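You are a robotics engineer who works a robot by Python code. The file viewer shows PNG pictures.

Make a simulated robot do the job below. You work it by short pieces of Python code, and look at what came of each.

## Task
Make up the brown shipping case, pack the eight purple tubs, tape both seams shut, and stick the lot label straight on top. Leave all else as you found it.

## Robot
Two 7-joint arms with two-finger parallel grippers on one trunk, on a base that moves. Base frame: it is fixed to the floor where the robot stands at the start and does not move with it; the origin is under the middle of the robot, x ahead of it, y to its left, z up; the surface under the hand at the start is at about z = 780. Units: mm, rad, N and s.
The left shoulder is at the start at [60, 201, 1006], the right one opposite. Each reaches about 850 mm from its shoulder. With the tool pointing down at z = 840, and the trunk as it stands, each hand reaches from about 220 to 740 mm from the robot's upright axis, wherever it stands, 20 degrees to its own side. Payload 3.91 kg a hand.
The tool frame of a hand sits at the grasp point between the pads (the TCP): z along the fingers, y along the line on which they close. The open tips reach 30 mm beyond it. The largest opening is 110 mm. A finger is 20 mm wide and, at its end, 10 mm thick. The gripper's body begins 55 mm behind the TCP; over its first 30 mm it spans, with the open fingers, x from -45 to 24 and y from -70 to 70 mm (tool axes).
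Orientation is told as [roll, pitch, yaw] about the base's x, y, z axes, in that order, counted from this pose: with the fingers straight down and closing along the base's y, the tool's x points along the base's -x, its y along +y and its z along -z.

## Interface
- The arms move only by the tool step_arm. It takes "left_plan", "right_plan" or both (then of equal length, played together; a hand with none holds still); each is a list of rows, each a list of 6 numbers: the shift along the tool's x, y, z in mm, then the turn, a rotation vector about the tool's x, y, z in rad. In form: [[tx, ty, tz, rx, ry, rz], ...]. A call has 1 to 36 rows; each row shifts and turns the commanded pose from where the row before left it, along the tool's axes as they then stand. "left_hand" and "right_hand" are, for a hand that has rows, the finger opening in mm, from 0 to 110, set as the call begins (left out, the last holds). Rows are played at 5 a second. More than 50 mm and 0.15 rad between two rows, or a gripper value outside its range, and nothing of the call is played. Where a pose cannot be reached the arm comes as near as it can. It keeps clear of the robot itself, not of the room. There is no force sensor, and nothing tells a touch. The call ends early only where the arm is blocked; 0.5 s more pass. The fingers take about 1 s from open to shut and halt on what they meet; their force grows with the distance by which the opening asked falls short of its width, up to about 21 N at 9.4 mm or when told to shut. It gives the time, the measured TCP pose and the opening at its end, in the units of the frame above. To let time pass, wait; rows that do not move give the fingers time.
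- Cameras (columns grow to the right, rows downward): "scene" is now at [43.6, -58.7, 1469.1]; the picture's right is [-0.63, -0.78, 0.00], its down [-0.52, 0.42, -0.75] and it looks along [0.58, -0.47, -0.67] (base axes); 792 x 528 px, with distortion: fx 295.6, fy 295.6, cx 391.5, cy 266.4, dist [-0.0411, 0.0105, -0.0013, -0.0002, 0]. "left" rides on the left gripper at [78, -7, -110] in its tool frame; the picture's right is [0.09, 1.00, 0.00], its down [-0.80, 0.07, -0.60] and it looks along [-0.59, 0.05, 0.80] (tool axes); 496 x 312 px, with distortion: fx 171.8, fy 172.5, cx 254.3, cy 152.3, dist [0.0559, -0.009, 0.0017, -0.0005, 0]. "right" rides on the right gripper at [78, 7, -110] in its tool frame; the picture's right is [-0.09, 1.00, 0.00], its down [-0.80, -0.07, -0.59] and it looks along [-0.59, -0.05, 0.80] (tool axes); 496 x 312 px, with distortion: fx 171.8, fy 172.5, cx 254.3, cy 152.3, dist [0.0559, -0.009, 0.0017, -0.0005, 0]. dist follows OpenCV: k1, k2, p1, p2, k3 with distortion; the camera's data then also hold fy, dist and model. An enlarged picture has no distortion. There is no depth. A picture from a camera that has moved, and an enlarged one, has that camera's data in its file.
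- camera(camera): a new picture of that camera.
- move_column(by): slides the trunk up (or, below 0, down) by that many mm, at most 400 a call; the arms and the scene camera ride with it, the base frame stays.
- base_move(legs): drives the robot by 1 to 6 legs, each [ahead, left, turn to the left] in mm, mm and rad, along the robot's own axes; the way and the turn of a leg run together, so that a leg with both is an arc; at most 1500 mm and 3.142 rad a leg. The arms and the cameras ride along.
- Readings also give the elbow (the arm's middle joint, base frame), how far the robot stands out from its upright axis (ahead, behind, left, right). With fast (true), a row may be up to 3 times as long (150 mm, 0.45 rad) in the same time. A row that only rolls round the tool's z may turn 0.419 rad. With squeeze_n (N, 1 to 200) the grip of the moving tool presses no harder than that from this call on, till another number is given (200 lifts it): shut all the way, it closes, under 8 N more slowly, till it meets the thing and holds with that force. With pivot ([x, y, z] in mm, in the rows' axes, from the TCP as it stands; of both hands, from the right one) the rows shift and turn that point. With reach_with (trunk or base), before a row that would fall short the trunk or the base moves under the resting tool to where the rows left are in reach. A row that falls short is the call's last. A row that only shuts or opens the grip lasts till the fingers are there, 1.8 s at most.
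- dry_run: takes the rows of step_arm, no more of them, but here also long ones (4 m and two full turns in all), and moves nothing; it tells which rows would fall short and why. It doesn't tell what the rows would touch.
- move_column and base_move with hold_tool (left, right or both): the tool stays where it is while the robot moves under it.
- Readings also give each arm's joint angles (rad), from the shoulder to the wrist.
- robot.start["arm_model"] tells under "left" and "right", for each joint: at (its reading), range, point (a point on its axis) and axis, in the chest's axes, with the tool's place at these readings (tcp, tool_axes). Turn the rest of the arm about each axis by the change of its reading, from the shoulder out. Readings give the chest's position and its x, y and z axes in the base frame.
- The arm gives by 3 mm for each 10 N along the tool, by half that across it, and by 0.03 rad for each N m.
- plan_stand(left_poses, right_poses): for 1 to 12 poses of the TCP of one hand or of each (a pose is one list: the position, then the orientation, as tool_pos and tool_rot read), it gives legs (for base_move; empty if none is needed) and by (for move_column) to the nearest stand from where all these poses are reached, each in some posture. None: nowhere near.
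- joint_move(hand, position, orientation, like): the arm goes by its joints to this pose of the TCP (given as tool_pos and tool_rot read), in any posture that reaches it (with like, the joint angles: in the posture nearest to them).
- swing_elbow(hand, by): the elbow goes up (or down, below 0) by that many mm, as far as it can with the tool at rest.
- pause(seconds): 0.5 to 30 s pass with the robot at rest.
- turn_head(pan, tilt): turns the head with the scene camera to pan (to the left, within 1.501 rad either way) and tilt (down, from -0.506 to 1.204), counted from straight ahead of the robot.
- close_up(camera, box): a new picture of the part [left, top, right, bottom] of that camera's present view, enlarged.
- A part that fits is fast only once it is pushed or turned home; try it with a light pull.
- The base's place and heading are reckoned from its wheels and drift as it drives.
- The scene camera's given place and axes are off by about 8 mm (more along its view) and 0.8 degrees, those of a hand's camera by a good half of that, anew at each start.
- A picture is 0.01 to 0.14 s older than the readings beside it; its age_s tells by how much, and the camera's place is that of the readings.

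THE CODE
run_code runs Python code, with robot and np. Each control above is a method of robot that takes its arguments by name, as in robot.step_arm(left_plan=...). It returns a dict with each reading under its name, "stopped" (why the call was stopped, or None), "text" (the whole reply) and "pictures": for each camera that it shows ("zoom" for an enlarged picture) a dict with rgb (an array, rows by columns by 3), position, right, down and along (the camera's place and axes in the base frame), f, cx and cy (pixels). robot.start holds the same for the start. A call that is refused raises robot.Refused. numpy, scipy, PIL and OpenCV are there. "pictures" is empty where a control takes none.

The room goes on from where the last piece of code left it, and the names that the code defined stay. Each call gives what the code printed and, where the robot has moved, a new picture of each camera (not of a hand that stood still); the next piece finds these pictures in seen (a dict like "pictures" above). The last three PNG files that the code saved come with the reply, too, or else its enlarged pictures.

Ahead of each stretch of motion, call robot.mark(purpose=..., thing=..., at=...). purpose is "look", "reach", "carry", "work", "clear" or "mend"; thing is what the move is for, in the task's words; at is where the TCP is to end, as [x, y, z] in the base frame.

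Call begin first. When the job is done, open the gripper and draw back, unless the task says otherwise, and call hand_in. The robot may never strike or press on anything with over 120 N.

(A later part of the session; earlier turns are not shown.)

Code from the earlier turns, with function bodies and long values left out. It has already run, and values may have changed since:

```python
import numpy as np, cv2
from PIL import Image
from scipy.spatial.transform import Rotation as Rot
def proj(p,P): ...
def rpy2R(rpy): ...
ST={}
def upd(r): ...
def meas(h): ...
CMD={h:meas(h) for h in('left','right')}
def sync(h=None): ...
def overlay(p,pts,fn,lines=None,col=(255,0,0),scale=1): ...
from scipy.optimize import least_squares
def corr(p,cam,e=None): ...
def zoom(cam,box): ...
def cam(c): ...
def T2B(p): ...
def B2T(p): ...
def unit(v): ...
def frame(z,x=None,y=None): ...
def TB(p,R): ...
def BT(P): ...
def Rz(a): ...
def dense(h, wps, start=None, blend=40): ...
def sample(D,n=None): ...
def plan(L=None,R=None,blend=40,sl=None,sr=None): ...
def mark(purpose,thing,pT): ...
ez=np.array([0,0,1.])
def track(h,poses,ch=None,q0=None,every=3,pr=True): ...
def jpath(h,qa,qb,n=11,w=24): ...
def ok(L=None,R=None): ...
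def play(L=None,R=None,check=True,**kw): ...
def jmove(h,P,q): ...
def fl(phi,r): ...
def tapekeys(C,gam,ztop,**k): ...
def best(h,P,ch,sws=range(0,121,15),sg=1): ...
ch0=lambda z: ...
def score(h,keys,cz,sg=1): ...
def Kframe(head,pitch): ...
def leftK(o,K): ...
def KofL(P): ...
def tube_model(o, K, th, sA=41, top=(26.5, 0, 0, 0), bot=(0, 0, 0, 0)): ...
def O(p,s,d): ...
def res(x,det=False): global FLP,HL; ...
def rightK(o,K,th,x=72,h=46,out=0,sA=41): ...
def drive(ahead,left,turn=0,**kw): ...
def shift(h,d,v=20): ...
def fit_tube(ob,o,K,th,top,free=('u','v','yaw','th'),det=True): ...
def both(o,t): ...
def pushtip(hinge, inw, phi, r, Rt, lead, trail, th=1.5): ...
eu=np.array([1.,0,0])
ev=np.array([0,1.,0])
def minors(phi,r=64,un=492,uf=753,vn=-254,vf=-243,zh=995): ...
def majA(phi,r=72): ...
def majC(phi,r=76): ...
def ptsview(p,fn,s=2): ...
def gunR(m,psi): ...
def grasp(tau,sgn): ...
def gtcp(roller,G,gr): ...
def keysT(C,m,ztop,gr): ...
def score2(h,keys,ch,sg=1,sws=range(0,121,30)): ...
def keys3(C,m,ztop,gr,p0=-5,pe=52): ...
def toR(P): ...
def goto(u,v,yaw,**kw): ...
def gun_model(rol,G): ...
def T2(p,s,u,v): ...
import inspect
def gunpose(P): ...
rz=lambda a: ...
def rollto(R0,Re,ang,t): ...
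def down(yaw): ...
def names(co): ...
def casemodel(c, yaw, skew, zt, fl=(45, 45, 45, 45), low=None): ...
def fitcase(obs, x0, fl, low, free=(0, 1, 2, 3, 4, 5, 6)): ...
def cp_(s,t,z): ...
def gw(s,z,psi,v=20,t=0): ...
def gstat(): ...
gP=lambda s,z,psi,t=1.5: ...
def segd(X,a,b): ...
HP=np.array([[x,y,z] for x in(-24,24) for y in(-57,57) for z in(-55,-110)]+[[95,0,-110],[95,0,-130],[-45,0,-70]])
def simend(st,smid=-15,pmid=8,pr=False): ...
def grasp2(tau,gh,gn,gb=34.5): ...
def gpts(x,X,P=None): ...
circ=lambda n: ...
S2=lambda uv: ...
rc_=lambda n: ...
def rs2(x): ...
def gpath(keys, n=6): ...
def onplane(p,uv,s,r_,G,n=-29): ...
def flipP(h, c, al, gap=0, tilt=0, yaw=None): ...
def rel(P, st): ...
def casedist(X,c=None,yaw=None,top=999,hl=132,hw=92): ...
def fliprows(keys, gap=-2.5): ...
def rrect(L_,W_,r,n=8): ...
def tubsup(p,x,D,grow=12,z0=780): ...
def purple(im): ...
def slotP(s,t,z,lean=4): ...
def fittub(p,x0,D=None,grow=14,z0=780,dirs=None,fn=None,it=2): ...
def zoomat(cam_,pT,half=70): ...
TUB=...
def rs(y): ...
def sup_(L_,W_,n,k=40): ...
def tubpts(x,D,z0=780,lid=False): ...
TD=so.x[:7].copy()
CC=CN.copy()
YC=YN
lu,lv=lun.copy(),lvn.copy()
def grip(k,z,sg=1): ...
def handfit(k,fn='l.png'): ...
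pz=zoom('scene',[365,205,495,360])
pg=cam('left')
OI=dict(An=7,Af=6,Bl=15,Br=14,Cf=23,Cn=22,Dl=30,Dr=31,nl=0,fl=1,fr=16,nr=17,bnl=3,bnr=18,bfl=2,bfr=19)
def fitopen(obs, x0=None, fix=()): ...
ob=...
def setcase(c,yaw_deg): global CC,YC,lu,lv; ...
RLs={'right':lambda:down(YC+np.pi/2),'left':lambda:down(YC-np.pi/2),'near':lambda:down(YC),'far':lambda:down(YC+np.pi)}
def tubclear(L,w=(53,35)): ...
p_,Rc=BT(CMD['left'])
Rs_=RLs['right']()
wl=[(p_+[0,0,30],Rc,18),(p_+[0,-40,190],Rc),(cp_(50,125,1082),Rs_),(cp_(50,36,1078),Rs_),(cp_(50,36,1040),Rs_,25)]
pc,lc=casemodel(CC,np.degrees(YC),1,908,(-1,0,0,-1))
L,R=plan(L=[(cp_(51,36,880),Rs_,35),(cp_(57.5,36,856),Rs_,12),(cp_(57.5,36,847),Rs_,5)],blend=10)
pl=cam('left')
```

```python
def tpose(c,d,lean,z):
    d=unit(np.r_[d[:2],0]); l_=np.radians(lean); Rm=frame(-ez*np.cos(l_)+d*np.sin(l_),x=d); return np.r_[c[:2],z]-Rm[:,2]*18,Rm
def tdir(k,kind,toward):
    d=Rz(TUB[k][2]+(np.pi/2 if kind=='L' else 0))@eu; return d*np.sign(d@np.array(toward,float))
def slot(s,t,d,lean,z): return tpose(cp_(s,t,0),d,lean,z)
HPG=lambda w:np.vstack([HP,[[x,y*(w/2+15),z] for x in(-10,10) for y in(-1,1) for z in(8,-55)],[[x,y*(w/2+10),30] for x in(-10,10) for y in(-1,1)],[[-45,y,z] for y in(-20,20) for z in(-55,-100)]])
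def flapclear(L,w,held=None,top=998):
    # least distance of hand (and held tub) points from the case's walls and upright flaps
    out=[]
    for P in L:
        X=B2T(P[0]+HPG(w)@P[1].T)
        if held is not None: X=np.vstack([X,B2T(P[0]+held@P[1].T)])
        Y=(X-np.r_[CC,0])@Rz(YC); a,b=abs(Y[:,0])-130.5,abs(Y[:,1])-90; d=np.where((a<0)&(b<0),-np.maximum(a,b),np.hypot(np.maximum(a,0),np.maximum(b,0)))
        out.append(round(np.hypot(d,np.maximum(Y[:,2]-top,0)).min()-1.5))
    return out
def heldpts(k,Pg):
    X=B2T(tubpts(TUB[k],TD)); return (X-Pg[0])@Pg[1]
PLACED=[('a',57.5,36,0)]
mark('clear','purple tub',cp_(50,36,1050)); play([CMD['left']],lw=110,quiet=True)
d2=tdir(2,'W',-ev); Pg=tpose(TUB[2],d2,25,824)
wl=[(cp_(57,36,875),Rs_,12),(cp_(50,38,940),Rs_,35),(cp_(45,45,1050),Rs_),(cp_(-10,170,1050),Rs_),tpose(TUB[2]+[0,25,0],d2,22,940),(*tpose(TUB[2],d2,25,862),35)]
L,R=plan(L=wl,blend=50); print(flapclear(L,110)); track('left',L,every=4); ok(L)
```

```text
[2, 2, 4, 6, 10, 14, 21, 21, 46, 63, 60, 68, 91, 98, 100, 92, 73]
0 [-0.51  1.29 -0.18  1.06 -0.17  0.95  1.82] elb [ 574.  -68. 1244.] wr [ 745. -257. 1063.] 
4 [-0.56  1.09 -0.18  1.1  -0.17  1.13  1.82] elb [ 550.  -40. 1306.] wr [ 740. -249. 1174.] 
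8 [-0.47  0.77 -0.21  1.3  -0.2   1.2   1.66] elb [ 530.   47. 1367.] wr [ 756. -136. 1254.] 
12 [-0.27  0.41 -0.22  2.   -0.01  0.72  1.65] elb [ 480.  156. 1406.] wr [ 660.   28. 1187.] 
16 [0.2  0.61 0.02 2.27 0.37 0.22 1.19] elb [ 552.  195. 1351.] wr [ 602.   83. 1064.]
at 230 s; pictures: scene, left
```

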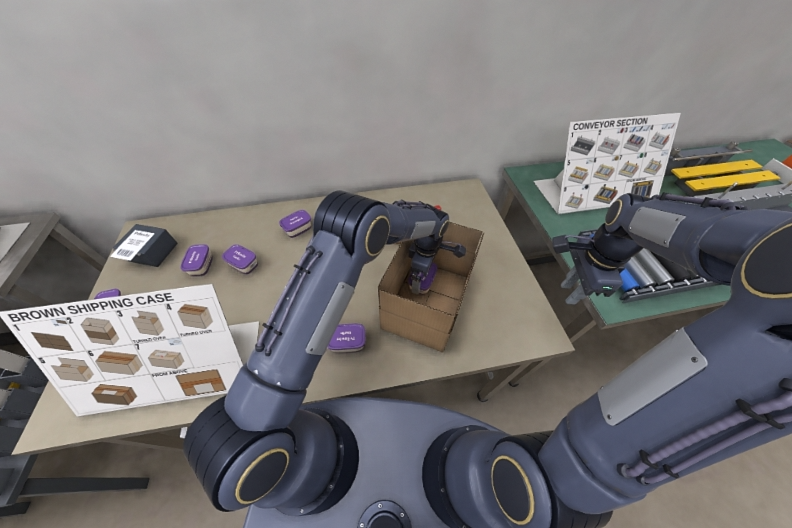

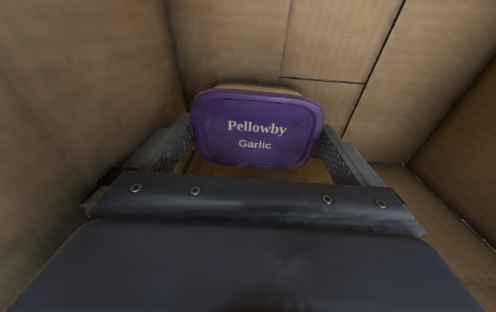

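```python
def chain(h,*segs):
    out=[]; s0=None
    for w in segs:
        D=dense(h,w,s0,50); P=sample(D); out.append(P); s0=BT(P[-1])
    return out
Ps=slot(-72,-29,-lu,25,830.5)
w1=wl+[(*Pg,14)]
w2=[(Pg[0]+[0,0,30],Pg[1],18),(Pg[0]+[0,10,190],Pg[1]),slot(-75,70,-lu+d2*0.4,25,1062),slot(-60,-24,-lu,25,1058),(*slot(-64,-27,-lu,25,870),38),(*slot(-72,-29,-lu,25,840),12),(*Ps,5)]
A_,B_=chain('left',w1,w2); track('left',A_+B_,every=3); print(flapclear(B_,71,heldpts(2,Pg)))
```

```text
0 [-0.51  1.29 -0.18  1.06 -0.17  0.95  1.82] elb [ 574.  -68. 1244.] wr [ 745. -257. 1063.] 
3 [-0.55  1.16 -0.18  1.1  -0.17  1.06  1.82] elb [ 559.  -50. 1286.] wr [ 741. -252. 1133.] 
6 [-0.57  0.94 -0.18  1.1  -0.17  1.27  1.78] elb [ 535.   -9. 1341.] wr [ 743. -222. 1249.] 
9 [-0.43  0.68 -0.22  1.45 -0.19  1.11  1.65] elb [ 521.   76. 1380.] wr [ 747.  -93. 1245.] 
12 [-0.27  0.42 -0.22  1.99 -0.02  0.73  1.65] elb [ 481.  154. 1406.] wr [ 663.   25. 1189.] 
15 [ 0.08  0.47 -0.08  2.29  0.31  0.34  1.29] elb [ 512.  192. 1382.] wr [ 602.   90. 1101.] 
18 [0.26 0.7  0.07 2.26 0.37 0.14 1.14] elb [ 574.  201. 1327.] wr [ 602.   83. 1039.] 
21 [0.17 0.58 0.   2.28 0.38 0.25 1.19] elb [ 543.  194. 1359.] wr [ 602.   84. 1073.] 
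24 [-0.18  0.16 -0.21  2.21  0.18  0.71  1.56] elb [ 413.  210. 1420.] wr [ 605.   88. 1206.] 
27 [-0.21  0.29 -0.12  1.99  0.14  0.97  1.34] elb [ 451.  184. 1414.] wr [ 655.   39. 1229.] 
30 [-0.25  0.47 -0.03  1.75  0.08  1.19  1.12] elb [ 495.  148. 1399.] wr [ 699.  -28. 1241.] 
33 [-0.29  0.65  0.05  1.48 -0.03  1.42  0.9 ] elb [ 532.  104. 1376.] wr [ 730. -103. 1253.] 
36 [-0.38  0.83  0.13  1.21 -0.15  1.64  0.66] elb [ 555.   49. 1348.] wr [ 738. -188. 1263.] 
39 [-0.52  1.04  0.2   1.04 -0.26  1.7   0.5 ] elb [ 555.  -23. 1313.] wr [ 693. -291. 1234.] 
42 [-0.48  1.19  0.17  1.14 -0.29  1.45  0.49] elb [ 576.  -44. 1270.] wr [ 688. -294. 1121.] 
45 [-0.45  1.3   0.15  1.16 -0.32  1.32  0.49] elb [ 586.  -58. 1236.] wr [ 682. -293. 1053.] 
48 [-0.45  1.34  0.14  1.16 -0.32  1.28  0.49] elb [ 589.  -63. 1224.] wr [ 679. -291. 1033.] 
[45, 46, 49, 51, 50, 42, 33, 22, 11, 0, -1, 0, 5, 9, 13, 17, 18, 24, 26, 25, 13, 12, 5, 5, 4, 3, 3, 3, 2]
at 230 s; pictures: none, as the robot has not moved
```

```python
L,R=plan(L=wl,blend=50)
play(L[:6],quiet=True); mark('reach','purple tub',Pg[0]); play(L[6:],lw=96)
x_=handfit(2)
pz=zoom('scene',[365,205,495,360]); pc,lc=casemodel(CC,np.degrees(YC),1,906,(-1,0,0,-1)); overlay(pz,np.vstack([pc,tubpts(np.r_[cp_(57.5,36,0)[:2],YC],TD,788,True)]),'a.png',lc);
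```

```text
left T [590.8  -0.4 878.1] z [-0.05 -0.42 -0.91] x [-0.1  -0.9   0.42] w 96.2 | err [-1.8  2.5 -0.2] [0.002, 0.004, 0.0] 
   q [0.206, 0.602, 0.021, 2.281, 0.372, 0.218, 1.18] elb [ 548.  195. 1352.]
t 234.9 stopped None chest [ 221.4   -55.87 1104.2 ]
hand cam [591.99 -10.11   1.46] 0.6922081320410971 shift [0.23 0.35 0.  ]
at 235 s; pictures: scene, left, l.png, a.png
```

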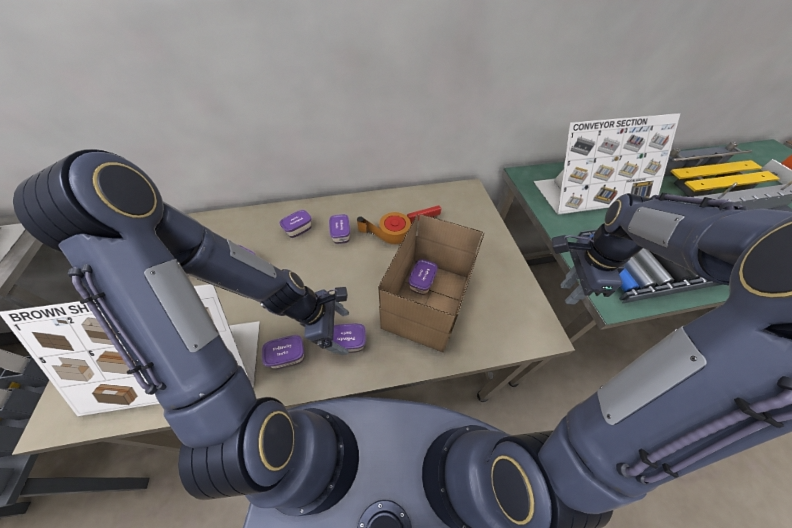

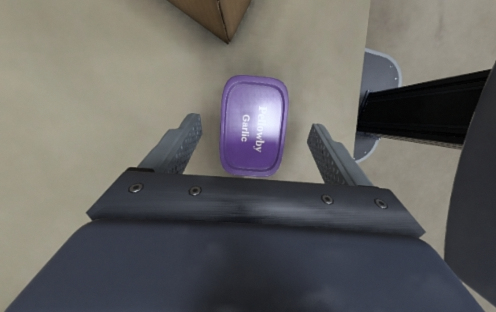

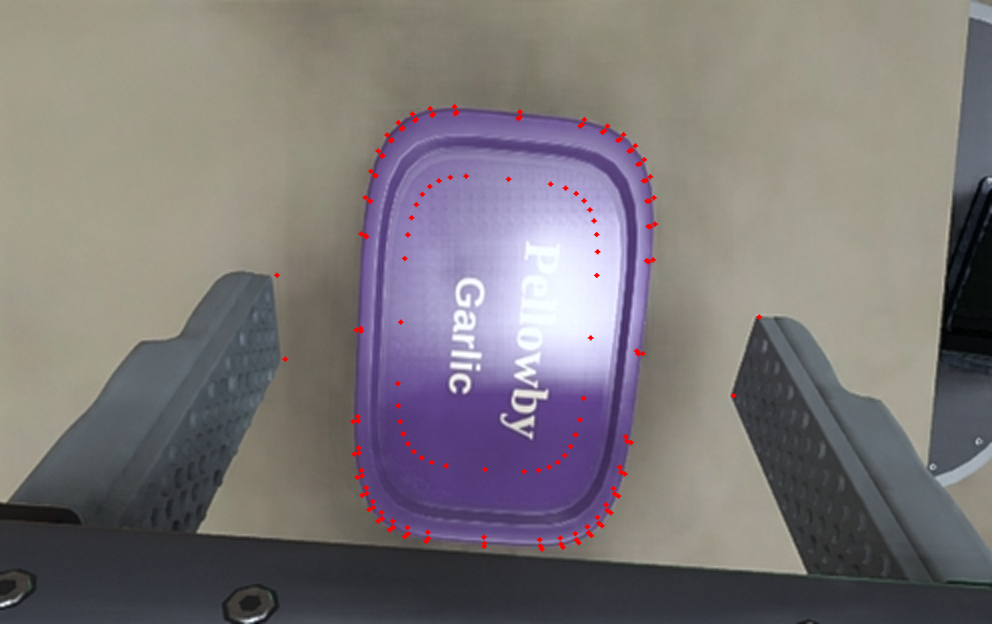

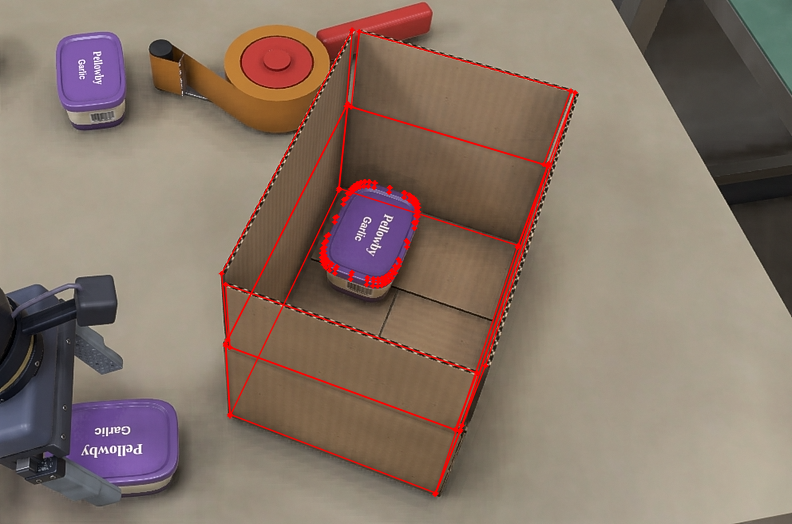

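```python
def pick(k,x,d,lean,kind):
    TUB[k]=x; d=tdir(k,kind,d); Pg=tpose(TUB[k],d,lean,824); sync('left')
    L,_=plan(L=[(*Pg,9 if kind=='L' else 14)]); mark('reach','purple tub',Pg[0]); play(L,quiet=True)
    e=BT(meas('left'))[0]-Pg[0]; print('at tub, err',e.round(1))
    if e[2]>4: raise RuntimeError('finger on the lid?')
    play([CMD['left']],lw=0,quiet=True); print('width',ST['left_width']); return Pg
Pg=pick(2,x_,d2,25,'W')
w2=[(Pg[0]+[0,0,30],Pg[1],18),(Pg[0]+[10,25,225],Pg[1]),slot(-70,70,-lu+d2*0.4,25,1072),slot(-58,-20,-lu,25,1068),(*slot(-63,-23,-lu,25,875),38),(*slot(-71,-28,-lu,25,842),12),(*slot(-71,-28,-lu,25,830.5),5)]
L,_=plan(L=w2,blend=45); print(flapclear(L,71,heldpts(2,Pg)))
mark('carry','purple tub',w2[-1][0]); play(L)
pl=cam('left'); pc,lc=casemodel(CC,np.degrees(YC),1,906,(-1,0,0,-1)); overlay(pl,pc,'l.png',lc,scale=2);
```

```text
at tub, err [ 2.8 -1.7  0.3]
width 70.0
[45, 47, 52, 57, 63, 71, 60, 46, 32, 22, 17, 18, 20, 22, 24, 26, 28, 29, 34, 36, 28, 20, 17, 9, 9, 8, 6, 5, 4, 4, 3]
left T [ 609.2 -246.8  847.1] z [-0.35  0.23 -0.91] x [-0.76  0.5   0.42] w 70.0 | err [ 0.5 -3.7  0.3] [-0.002, -0.004, 0.001] 
   q [-0.428, 1.342, 0.182, 1.159, -0.365, 1.286, 0.511] elb [ 591.  -59. 1222.]
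t 244.3 stopped None chest [ 221.7   -55.47 1104.1 ]
at 244 s; pictures: scene, left, l.png
```

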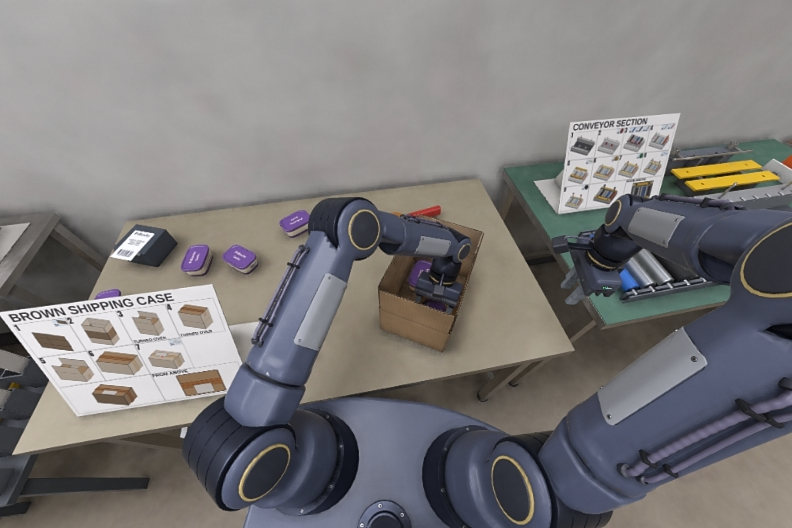

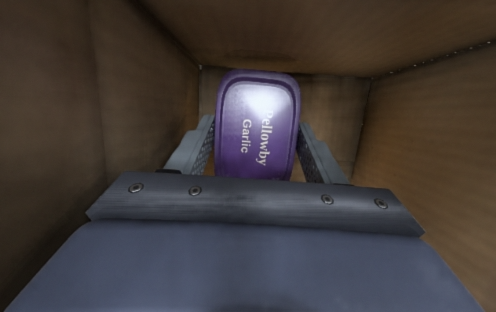

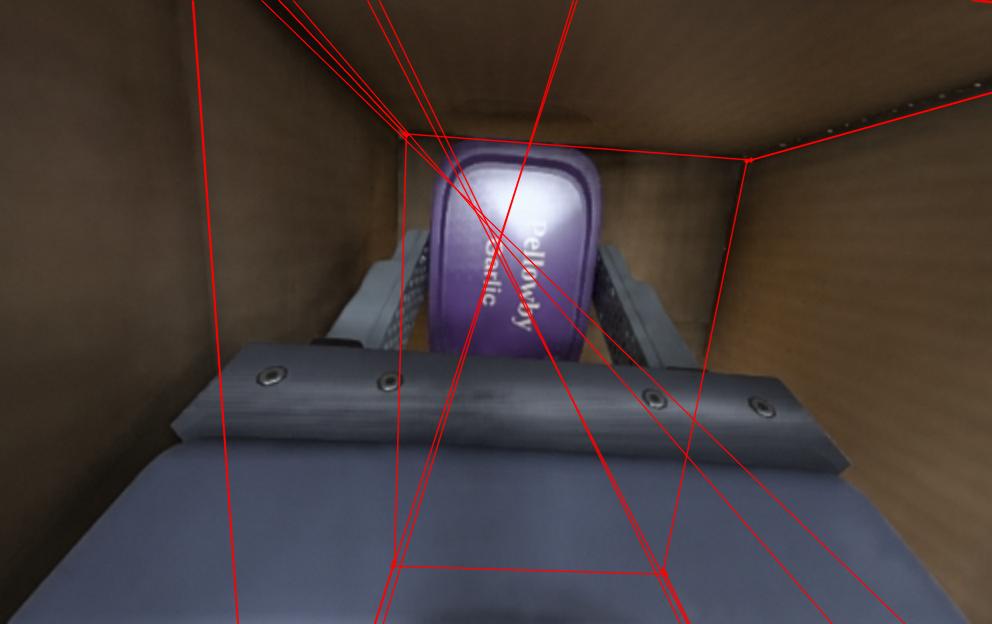

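```python
mark('clear','purple tub',slot(-58,-20,-lu,25,1030)[0]); play([CMD['left']],lw=80,quiet=True)
TUB[3]=np.array([582,152,1.64]); d3=tdir(3,'L',-eu)
wl=[(*slot(-70,-27,-lu,25,858),12),(*slot(-60,-21,-lu,25,920),35),slot(-55,-10,-lu,25,1035),slot(-70,170,-lu*0.5+d3,25,1035),tpose(TUB[3]+[15,-25,0],d3,25,925),(*tpose(TUB[3],d3,25,858),25)]
L,_=plan(L=wl,blend=45); print(flapclear(L,80)); track('left',L+[TB(*tpose(TUB[3],d3,25,824))],every=4)
k=next(i for i,P in enumerate(L) if BT(P)[0][2]>1030)
play(L[:k+1],quiet=True); mark('reach','purple tub',wl[-1][0]); play(L[k+1:],lw=110)
x_=handfit(3)
pz=zoom('scene',[365,205,495,360]); pc,lc=casemodel(CC,np.degrees(YC),1,906,(-1,0,0,-1)); overlay(pz,pc,'a.png',lc);
```

```text
[4, 4, 7, 10, 16, 24, 29, 29, 38, 23, 42, 58, 77, 105, 139, 170, 185, 194, 203]
0 [-0.43  1.32  0.18  1.16 -0.36  1.31  0.51] elb [ 593.  -55. 1229.] wr [ 681. -291. 1044.] 
4 [-0.46  1.14  0.22  1.11 -0.32  1.55  0.5 ] elb [ 576.  -29. 1284.] wr [ 697. -289. 1161.] 
8 [-0.27  0.87  0.17  1.19 -0.25  1.64  0.52] elb [ 576.   64. 1332.] wr [ 771. -161. 1237.] 
12 [ 0.01  0.6   0.07  1.65 -0.24  1.34  0.48] elb [ 546.  163. 1365.] wr [ 754.   14. 1186.] 
16 [ 0.27  0.52 -0.05  2.   -0.32  0.99  0.33] elb [ 529.  215. 1364.] wr [ 687.  141. 1105.] 
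19 [ 0.35  0.72 -0.1   2.   -0.39  0.77  0.31] elb [ 579.  218. 1317.] wr [ 676.  159. 1026.] 
left T [592.4 147.4 876.5] z [-0.42 -0.03 -0.91] x [-0.9  -0.06  0.42] w 110.2 | err [ 2.8 -5.1  2.2] [-0.001, -0.001, -0.002] 
   q [0.323, 0.614, -0.086, 2.016, -0.361, 0.86, 0.304] elb [ 550.  219. 1344.]
t 251.0 stopped None chest [ 220.49  -55.6  1104.1 ]
hand cam [581.07 154.06   1.65] 0.2723108189659347 shift [-0.93  2.06  0.01]
at 251 s; pictures: scene, left, l.png, a.png
```

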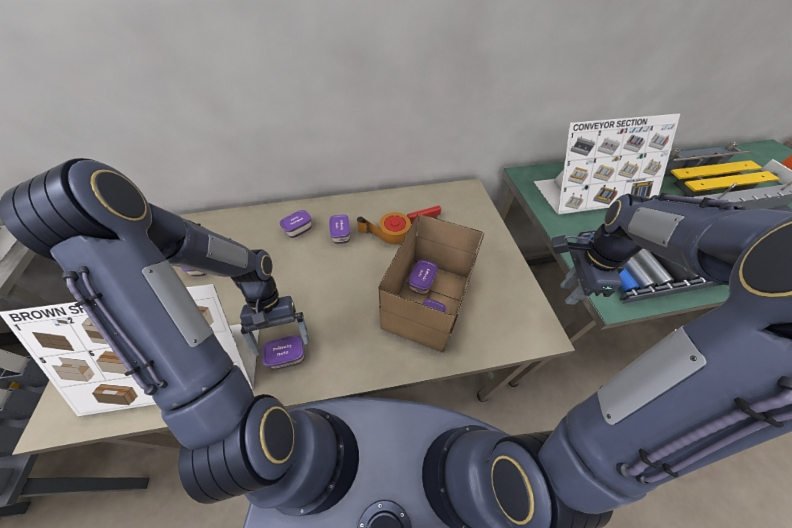

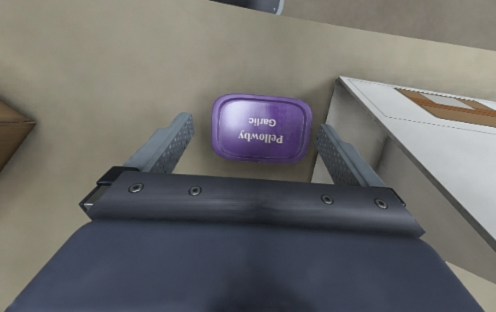

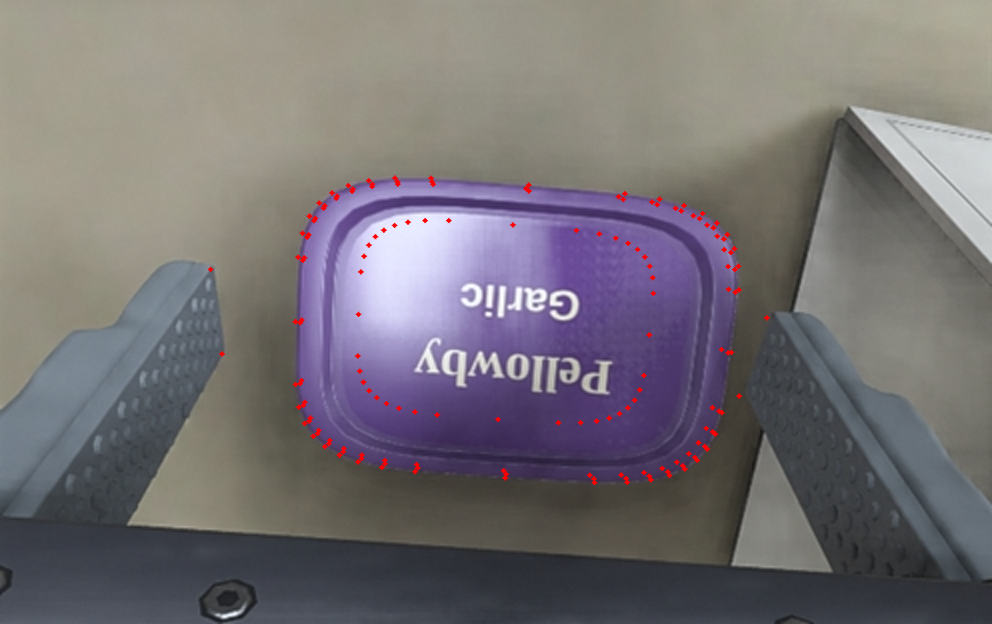

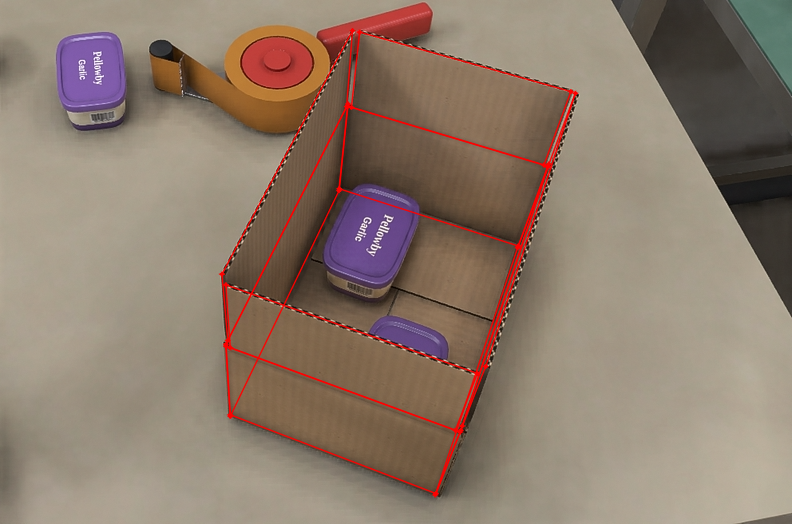

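```python
r=robot.camera(camera='left'); print([k for k in r]); print(r['text'][:500])
print(ST['left_tool_pos'],ST['left_tool_rot']); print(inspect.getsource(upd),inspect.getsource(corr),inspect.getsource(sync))
```

```text
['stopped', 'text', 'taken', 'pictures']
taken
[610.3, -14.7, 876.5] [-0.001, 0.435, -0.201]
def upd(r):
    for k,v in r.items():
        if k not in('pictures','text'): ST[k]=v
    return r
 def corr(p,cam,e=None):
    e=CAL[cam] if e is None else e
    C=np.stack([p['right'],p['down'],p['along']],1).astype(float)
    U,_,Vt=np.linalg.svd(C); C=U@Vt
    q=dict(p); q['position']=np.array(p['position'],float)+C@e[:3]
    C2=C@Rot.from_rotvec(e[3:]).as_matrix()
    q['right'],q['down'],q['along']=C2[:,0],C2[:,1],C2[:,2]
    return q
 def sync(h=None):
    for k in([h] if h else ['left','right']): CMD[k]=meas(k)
at 251 s; pictures: none, as the robot has not moved
```

```python
MNT={}
for h_ in('left','right'):
    p=robot.start['pictures'][h_]; Rt=rpy2R(robot.start[h_+'_tool_rot']); Cm=np.stack([p['right'],p['down'],p['along']],1).astype(float); U_,_,V_=np.linalg.svd(Cm)
    MNT[h_]=((np.array(p['position'])-robot.start[h_+'_tool_pos'])@Rt,Rt.T@U_@V_); print(MNT[h_][0])
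def toolfrom(h,p=None):
    p=(p or cam(h))['raw']; Cm=np.stack([p['right'],p['down'],p['along']],1).astype(float); U_,_,V_=np.linalg.svd(Cm); Rt=U_@V_@MNT[h][1].T
    return np.array(p['position'])-Rt@MNT[h][0],Rt
for i in range(2): print(BT(toolfrom('left'))[0],Rot.from_matrix(toolfrom('left')[1]@meas('left')[1].T).as_rotvec(),BT(meas('left'))[0],BT(CMD['left'])[0])
```

```text
[  78.31   -5.69 -108.65]
[  77.92    6.03 -109.63]
[592.49 147.61 878.34] [ 0. -0. -0.] [592.41 147.43 876.5 ] [589.59 152.53 874.31]
[592.49 147.61 878.34] [ 0. -0. -0.] [592.41 147.43 876.5 ] [589.59 152.53 874.31]
at 251 s; pictures: none, as the robot has not moved
```

```python
MNT['left']=(np.array([78,-6.7,-110.]),MNT['left'][1]); MNT['right']=(np.array([78,6.7,-110.]),MNT['right'][1])
def handfit(k,fn='l.png'):
    global PF
    p=zoomat('left',(*TUB[k][:2],815),75); x,e=fittub(p,TUB[k],grow=35); PF=toolfrom('left',p); print('hand cam',x,round(e,2),'shift',x-TUB[k],'tub in tool',((T2B([x[0],x[1],824])-PF[0])@PF[1]).round(1))
    w=ST['left_width']; X=np.vstack([tubpts(x,TD),PF[0]+np.array([[a,s*(w/2),29.3] for s in(1,-1) for a in(-9.5,9.5)])@PF[1].T]); overlay(p,X,fn,scale=1); return x
def pick(k,x,d,lean,kind):
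    TUB[k]=x; d=tdir(k,kind,d); Pg=tpose(TUB[k],d,lean,824); CMD['left']=(PF[0],CMD['left'][1])
    wl=[(Pg[0]+[0,0,25],Pg[1],8),(*Pg,8)] if kind=='L' else [(*Pg,14)]
    L,_=plan(L=wl,blend=3); mark('reach','purple tub',Pg[0]); play(L,quiet=True)
    e=BT(meas('left'))[0]-Pg[0]; print('at tub, err',e.round(1))
    if e[2]>4: raise RuntimeError('finger on the lid?')
    play([CMD['left']],lw=0,quiet=True); print('width',ST['left_width']); return Pg
x_=handfit(3); Pg=pick(3,x_,d3,25,'L'); pg=cam('left')
w2=[(Pg[0]+[0,0,30],Pg[1],18),(Pg[0]+[25,-50,200],Pg[1]),slot(0,130,-lv*0.7+d3*0.5,25,1072),slot(48,-35,-lv,25,1068),(*slot(51,-41,-lv,25,895),38),(*slot(54,-45,-lv,25,845),12),(*slot(54,-45,-lv,25,830.5),5)]
L,_=plan(L=w2,blend=45); print(flapclear(L,106,heldpts(3,Pg))); track('left',L,every=5);
```

```text
hand cam [581.06 154.07   1.65] 0.25 shift [-0.94  2.07  0.01] tub in tool [-13.1   6.   52.6]
at tub, err [ 2.1 -1.8 -1. ]
width 105.7
[194, 189, 177, 164, 150, 125, 92, 74, 56, 40, 30, 28, 28, 38, 51, 25, 13, 11, 10, 10, 9, 8, 8, 7, 7, 7, 7]
0 [ 0.34  0.66 -0.1   2.01 -0.37  0.81  0.3 ] elb [ 565.  220. 1330.] wr [ 675.  162. 1044.] 
5 [ 0.1   0.35  0.03  1.82 -0.2   1.37  0.48] elb [ 477.  206. 1398.] wr [ 713.   93. 1229.] 
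10 [-0.16  0.75  0.06  1.19 -0.    1.5   1.08] elb [ 565.  108. 1350.] wr [ 811.  -65. 1268.] 
15 [-0.47  0.99  0.02  1.04  0.11  1.2   1.72] elb [ 559.   -1. 1323.] wr [ 750. -232. 1239.] 
20 [-0.39  1.22  0.02  1.11  0.12  0.91  1.61] elb [ 595.  -30. 1254.] wr [ 749. -240. 1083.] 
25 [-0.37  1.32  0.02  1.07  0.11  0.85  1.58] elb [ 604.  -40. 1224.] wr [ 749. -244. 1038.] 
26 [-0.36  1.33  0.02  1.07  0.11  0.84  1.58] elb [ 605.  -41. 1220.] wr [ 749. -244. 1033.]
at 254 s; pictures: scene, left, l.png
```

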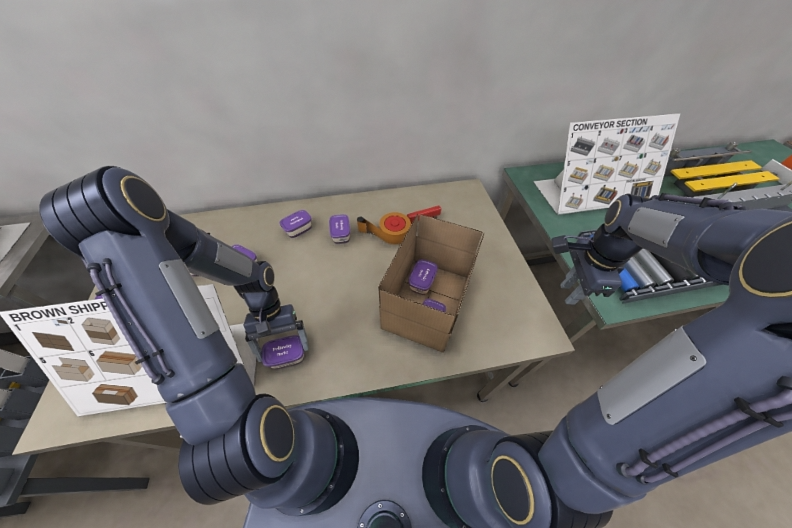

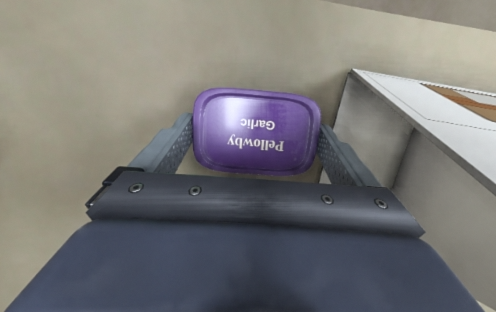

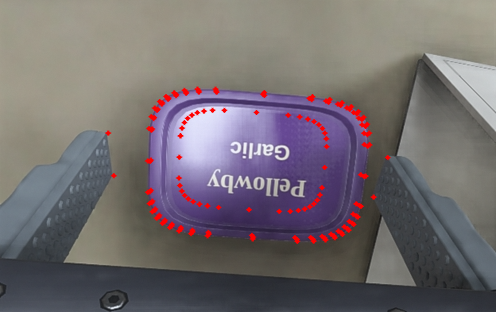

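```python
def blend(h='left',k=0.6): CMD[h]=(CMD[h][0]+k*(meas(h)[0]-CMD[h][0])*[1,1,0],CMD[h][1])
def carry(wl,kstop,w,held):
    # runs to way point kstop in one call, takes up the reading's error, and goes on down
    L,_=plan(L=wl[:kstop+1],blend=45); print(flapclear(L,w,held)); mark('carry','purple tub',wl[-1][0]); play(L); blend()
    L,_=plan(L=wl[kstop+1:],blend=5); play(L)
blend(); carry(w2,4,106,heldpts(3,Pg))
pl=cam('left'); Image.fromarray(np.hstack([pg['rgb'],pl['rgb']])).resize((1984,624),Image.BICUBIC).save('l.png')
```

```text
[194, 190, 177, 164, 151, 128, 95, 76, 58, 42, 31, 28, 28, 33, 54, 27, 17, 11, 11, 10]
left T [ 699.1 -308.7  908.4] z [-0.23 -0.35 -0.91] x [-0.51 -0.75  0.42] w 0.2 | err [-1.8  2.4 -2.9] [-0.003, -0.001, -0.002] 
   q [-0.384, 1.182, 0.035, 1.155, 0.103, 0.897, 1.613] elb [ 594.  -25. 1266.]
t 258.6 stopped None chest [ 221.62  -58.19 1104.8 ]
left T [ 701.7 -314.8  844.8] z [-0.23 -0.35 -0.91] x [-0.51 -0.75  0.42] w 0.2 | err [ 0.5  1.2 -2. ] [-0.003, -0.001, -0.002] 
   q [-0.356, 1.318, 0.033, 1.096, 0.106, 0.824, 1.569] elb [ 605.  -40. 1225.]
t 260.7 stopped None chest [ 221.62  -58.19 1104.8 ]
at 261 s; pictures: scene, left, l.png
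```

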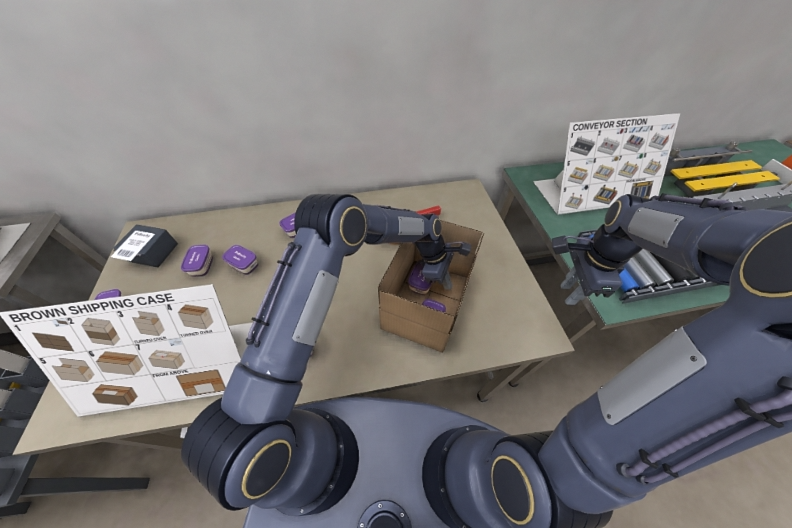

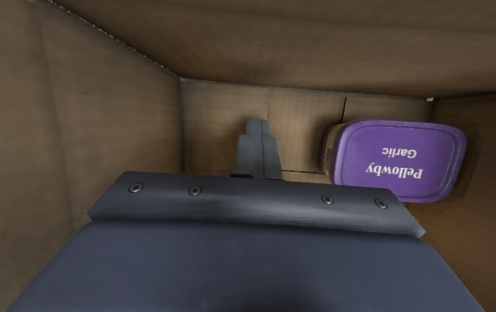

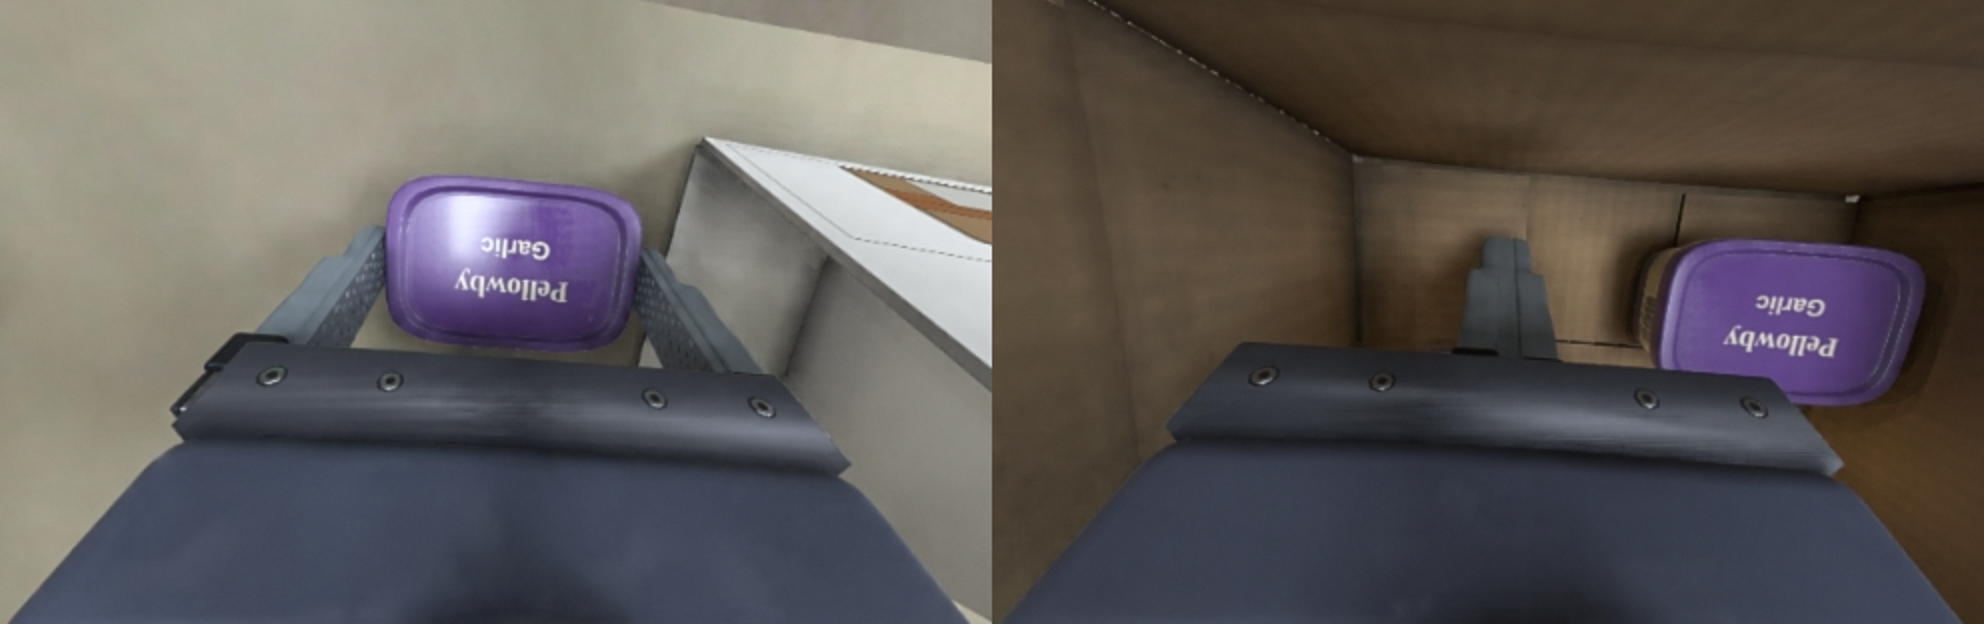

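```python
z1=zoom('scene',[220,290,380,400]); z2=zoom('scene',[365,205,495,360]); z3=cam('right')
Image.fromarray(np.hstack([z1['rgb'],z2['rgb']])).save('a.png'); Image.fromarray(z3['rgb']).resize((992,624),Image.BICUBIC).save('r.png')
```

```text
at 261 s; pictures: a.png, r.png
```

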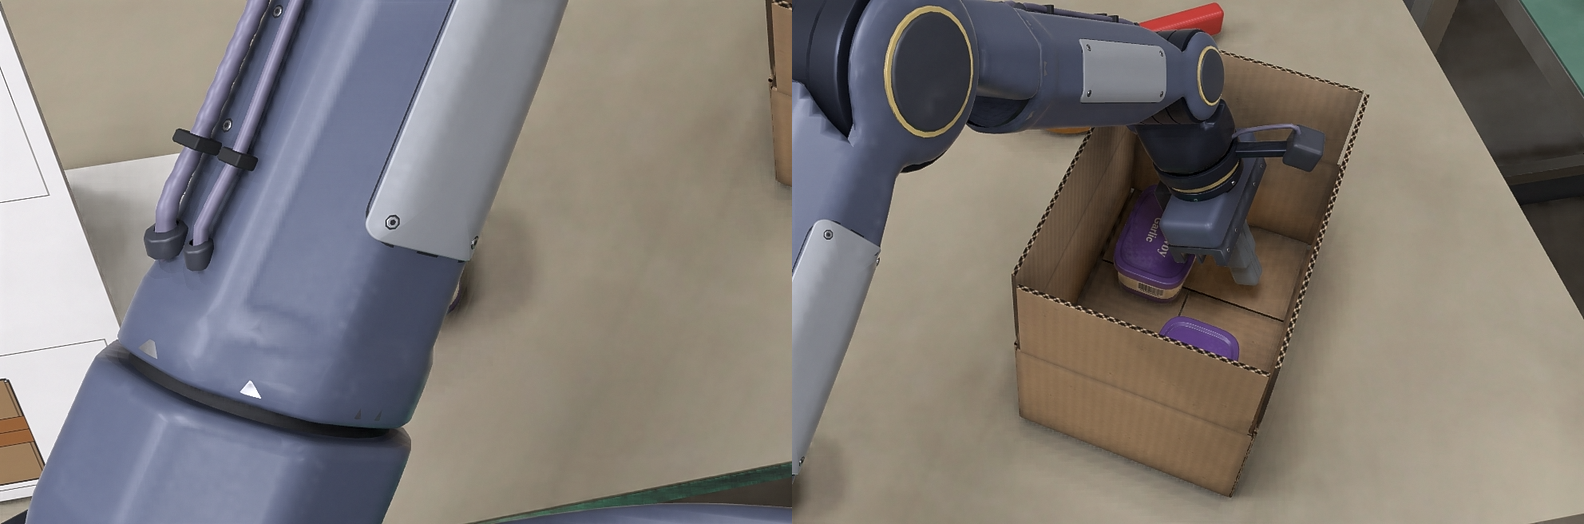

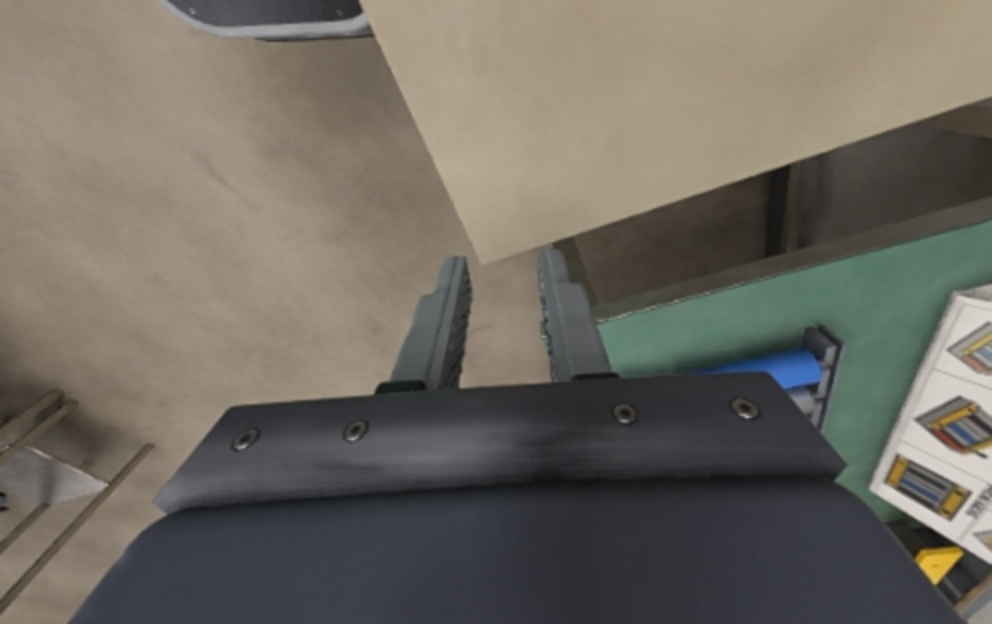

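```python
p=cam('scene'); Image.fromarray(cv2.resize(p['rgb'],None,fx=1.6,fy=1.6,interpolation=cv2.INTER_CUBIC)).save('s.png')
P=BT(CMD['left']); print(P[0],P[1].round(2))
L,_=plan(L=[(P[0]+[0,0,200],P[1],35)]); print(flapclear(L,0))
track('left',L)
```

```text
[ 701.18 -316.07  846.81] [[-0.5  -0.83 -0.23]
 [-0.75  0.55 -0.35]
 [ 0.42  0.   -0.91]]
[18, 18, 18, 28, 29, 39]
0 [-0.38  1.26  0.03  1.1   0.11  0.88  1.6 ] elb [ 600.  -35. 1244.] wr [ 749. -244. 1066.] 
3 [-0.44  1.09  0.02  1.09  0.11  1.05  1.68] elb [ 577.  -19. 1295.] wr [ 749. -244. 1166.] 
5 [-0.48  1.01  0.02  1.02  0.11  1.19  1.73] elb [ 562.  -10. 1318.] wr [ 749. -244. 1233.]
at 261 s; pictures: s.png
```

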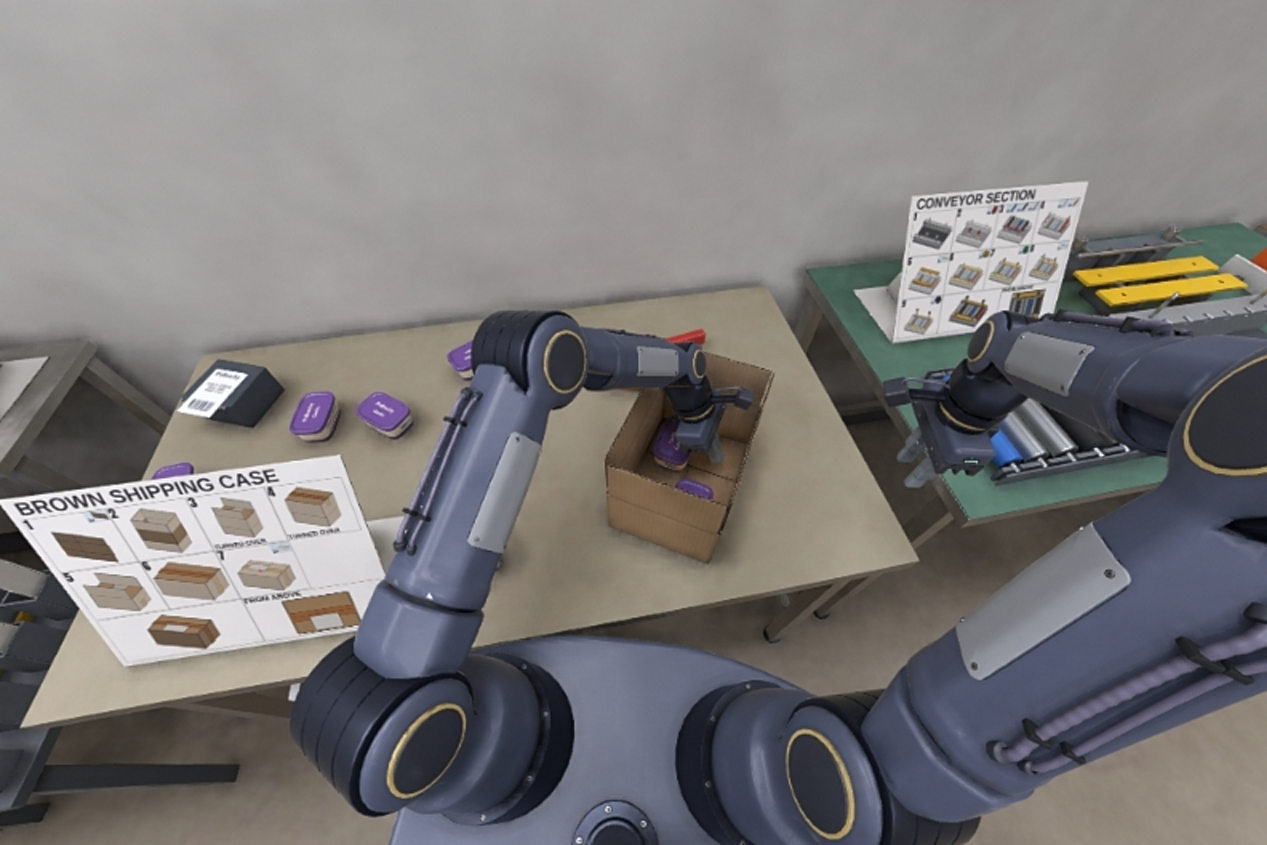

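```python
P=BT(CMD['left']); Ph=tpose((585,120),-eu,0,940)
Rm=P[1]
wl=[(P[0]+[0,0,215],P[1],40),(np.array([620,-40,1060.]),Ph[1],45),(Ph[0],Ph[1],40)]
L,_=plan(L=wl,blend=50); print(len(L),flapclear(L,110)); track('left',L)
mark('mend','purple tub',Ph[0]); r=play(L,lw=110)
```

```text
18 [5, 5, 5, 5, 17, 44, 68, 48, 28, 32, 45, 34, 26, 35, 61, 92, 125, 158]
0 [-0.38  1.25  0.03  1.11  0.11  0.89  1.6 ] elb [ 599.  -34. 1247.] wr [ 749. -244. 1071.] 
3 [-0.45  1.06  0.02  1.08  0.11  1.09  1.69] elb [ 571.  -15. 1304.] wr [ 749. -244. 1188.] 
6 [-0.46  0.85  0.03  1.23  0.02  1.2   1.54] elb [ 544.   30. 1354.] wr [ 728. -202. 1254.] 
9 [-0.41  0.59  0.03  1.6  -0.17  1.14  1.21] elb [ 507.   96. 1395.] wr [ 681. -126. 1262.] 
12 [-0.35  0.32  0.02  1.95 -0.38  1.04  0.89] elb [ 452.  164. 1419.] wr [ 623.  -43. 1260.] 
15 [-0.16  0.2  -0.09  2.22 -0.47  0.81  0.7 ] elb [ 427.  201. 1420.] wr [ 599.   56. 1204.] 
17 [ 0.    0.19 -0.2   2.33 -0.54  0.62  0.53] elb [ 428.  211. 1417.] wr [ 585.  120. 1163.] 
left T [583.8 120.7 955.9] z [ 0.  0. -1.] x [-1.  0. -0.] w 109.9 | err [-1.2  0.7 -2.1] [0.004, -0.003, 0.0] 
   q [-0.002, 0.194, -0.201, 2.337, -0.553, 0.613, 0.541] elb [ 429.  214. 1416.]
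t 265.1 stopped None chest [ 219.84  -56.61 1102.9 ]
at 265 s; pictures: scene, left
```

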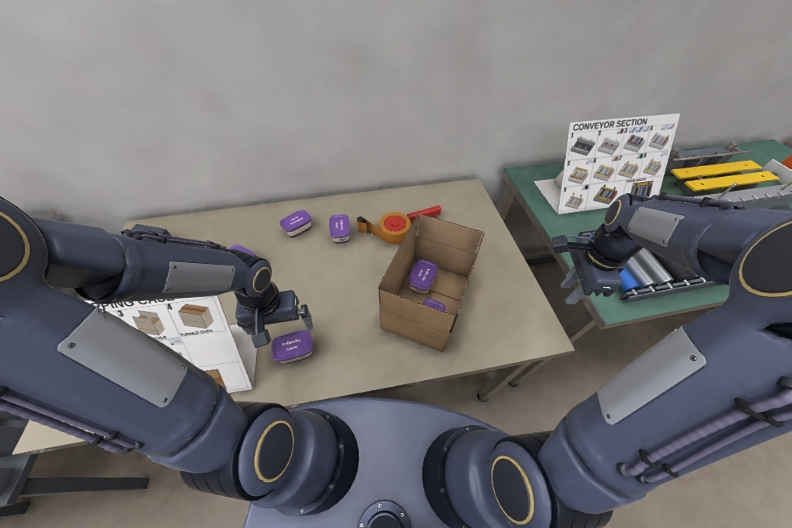

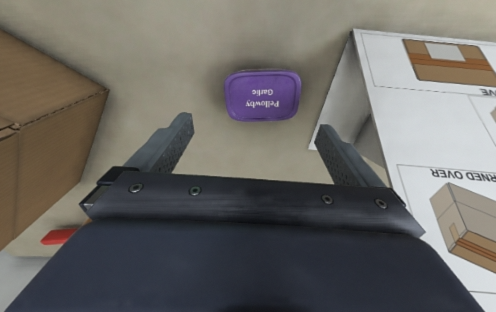

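```python
p=zoomat('scene',(578,135,810),80); x,e=fittub(p,(578,135,1.6),grow=35,fn='s.png'); print(x,e)
TUB[3]=x; x=handfit(3)
p=zoomat('scene',(677,-255,850),170); Image.fromarray(p['rgb']).save('c.png')
```

```text
[591.96 130.08   1.69] 0.5950856657015148
hand cam [592.35 130.41   1.7 ] 0.71 shift [0.39 0.33 0.01] tub in tool [ -6.9   8.6 131.3]
at 265 s; pictures: s.png, l.png, c.png
```

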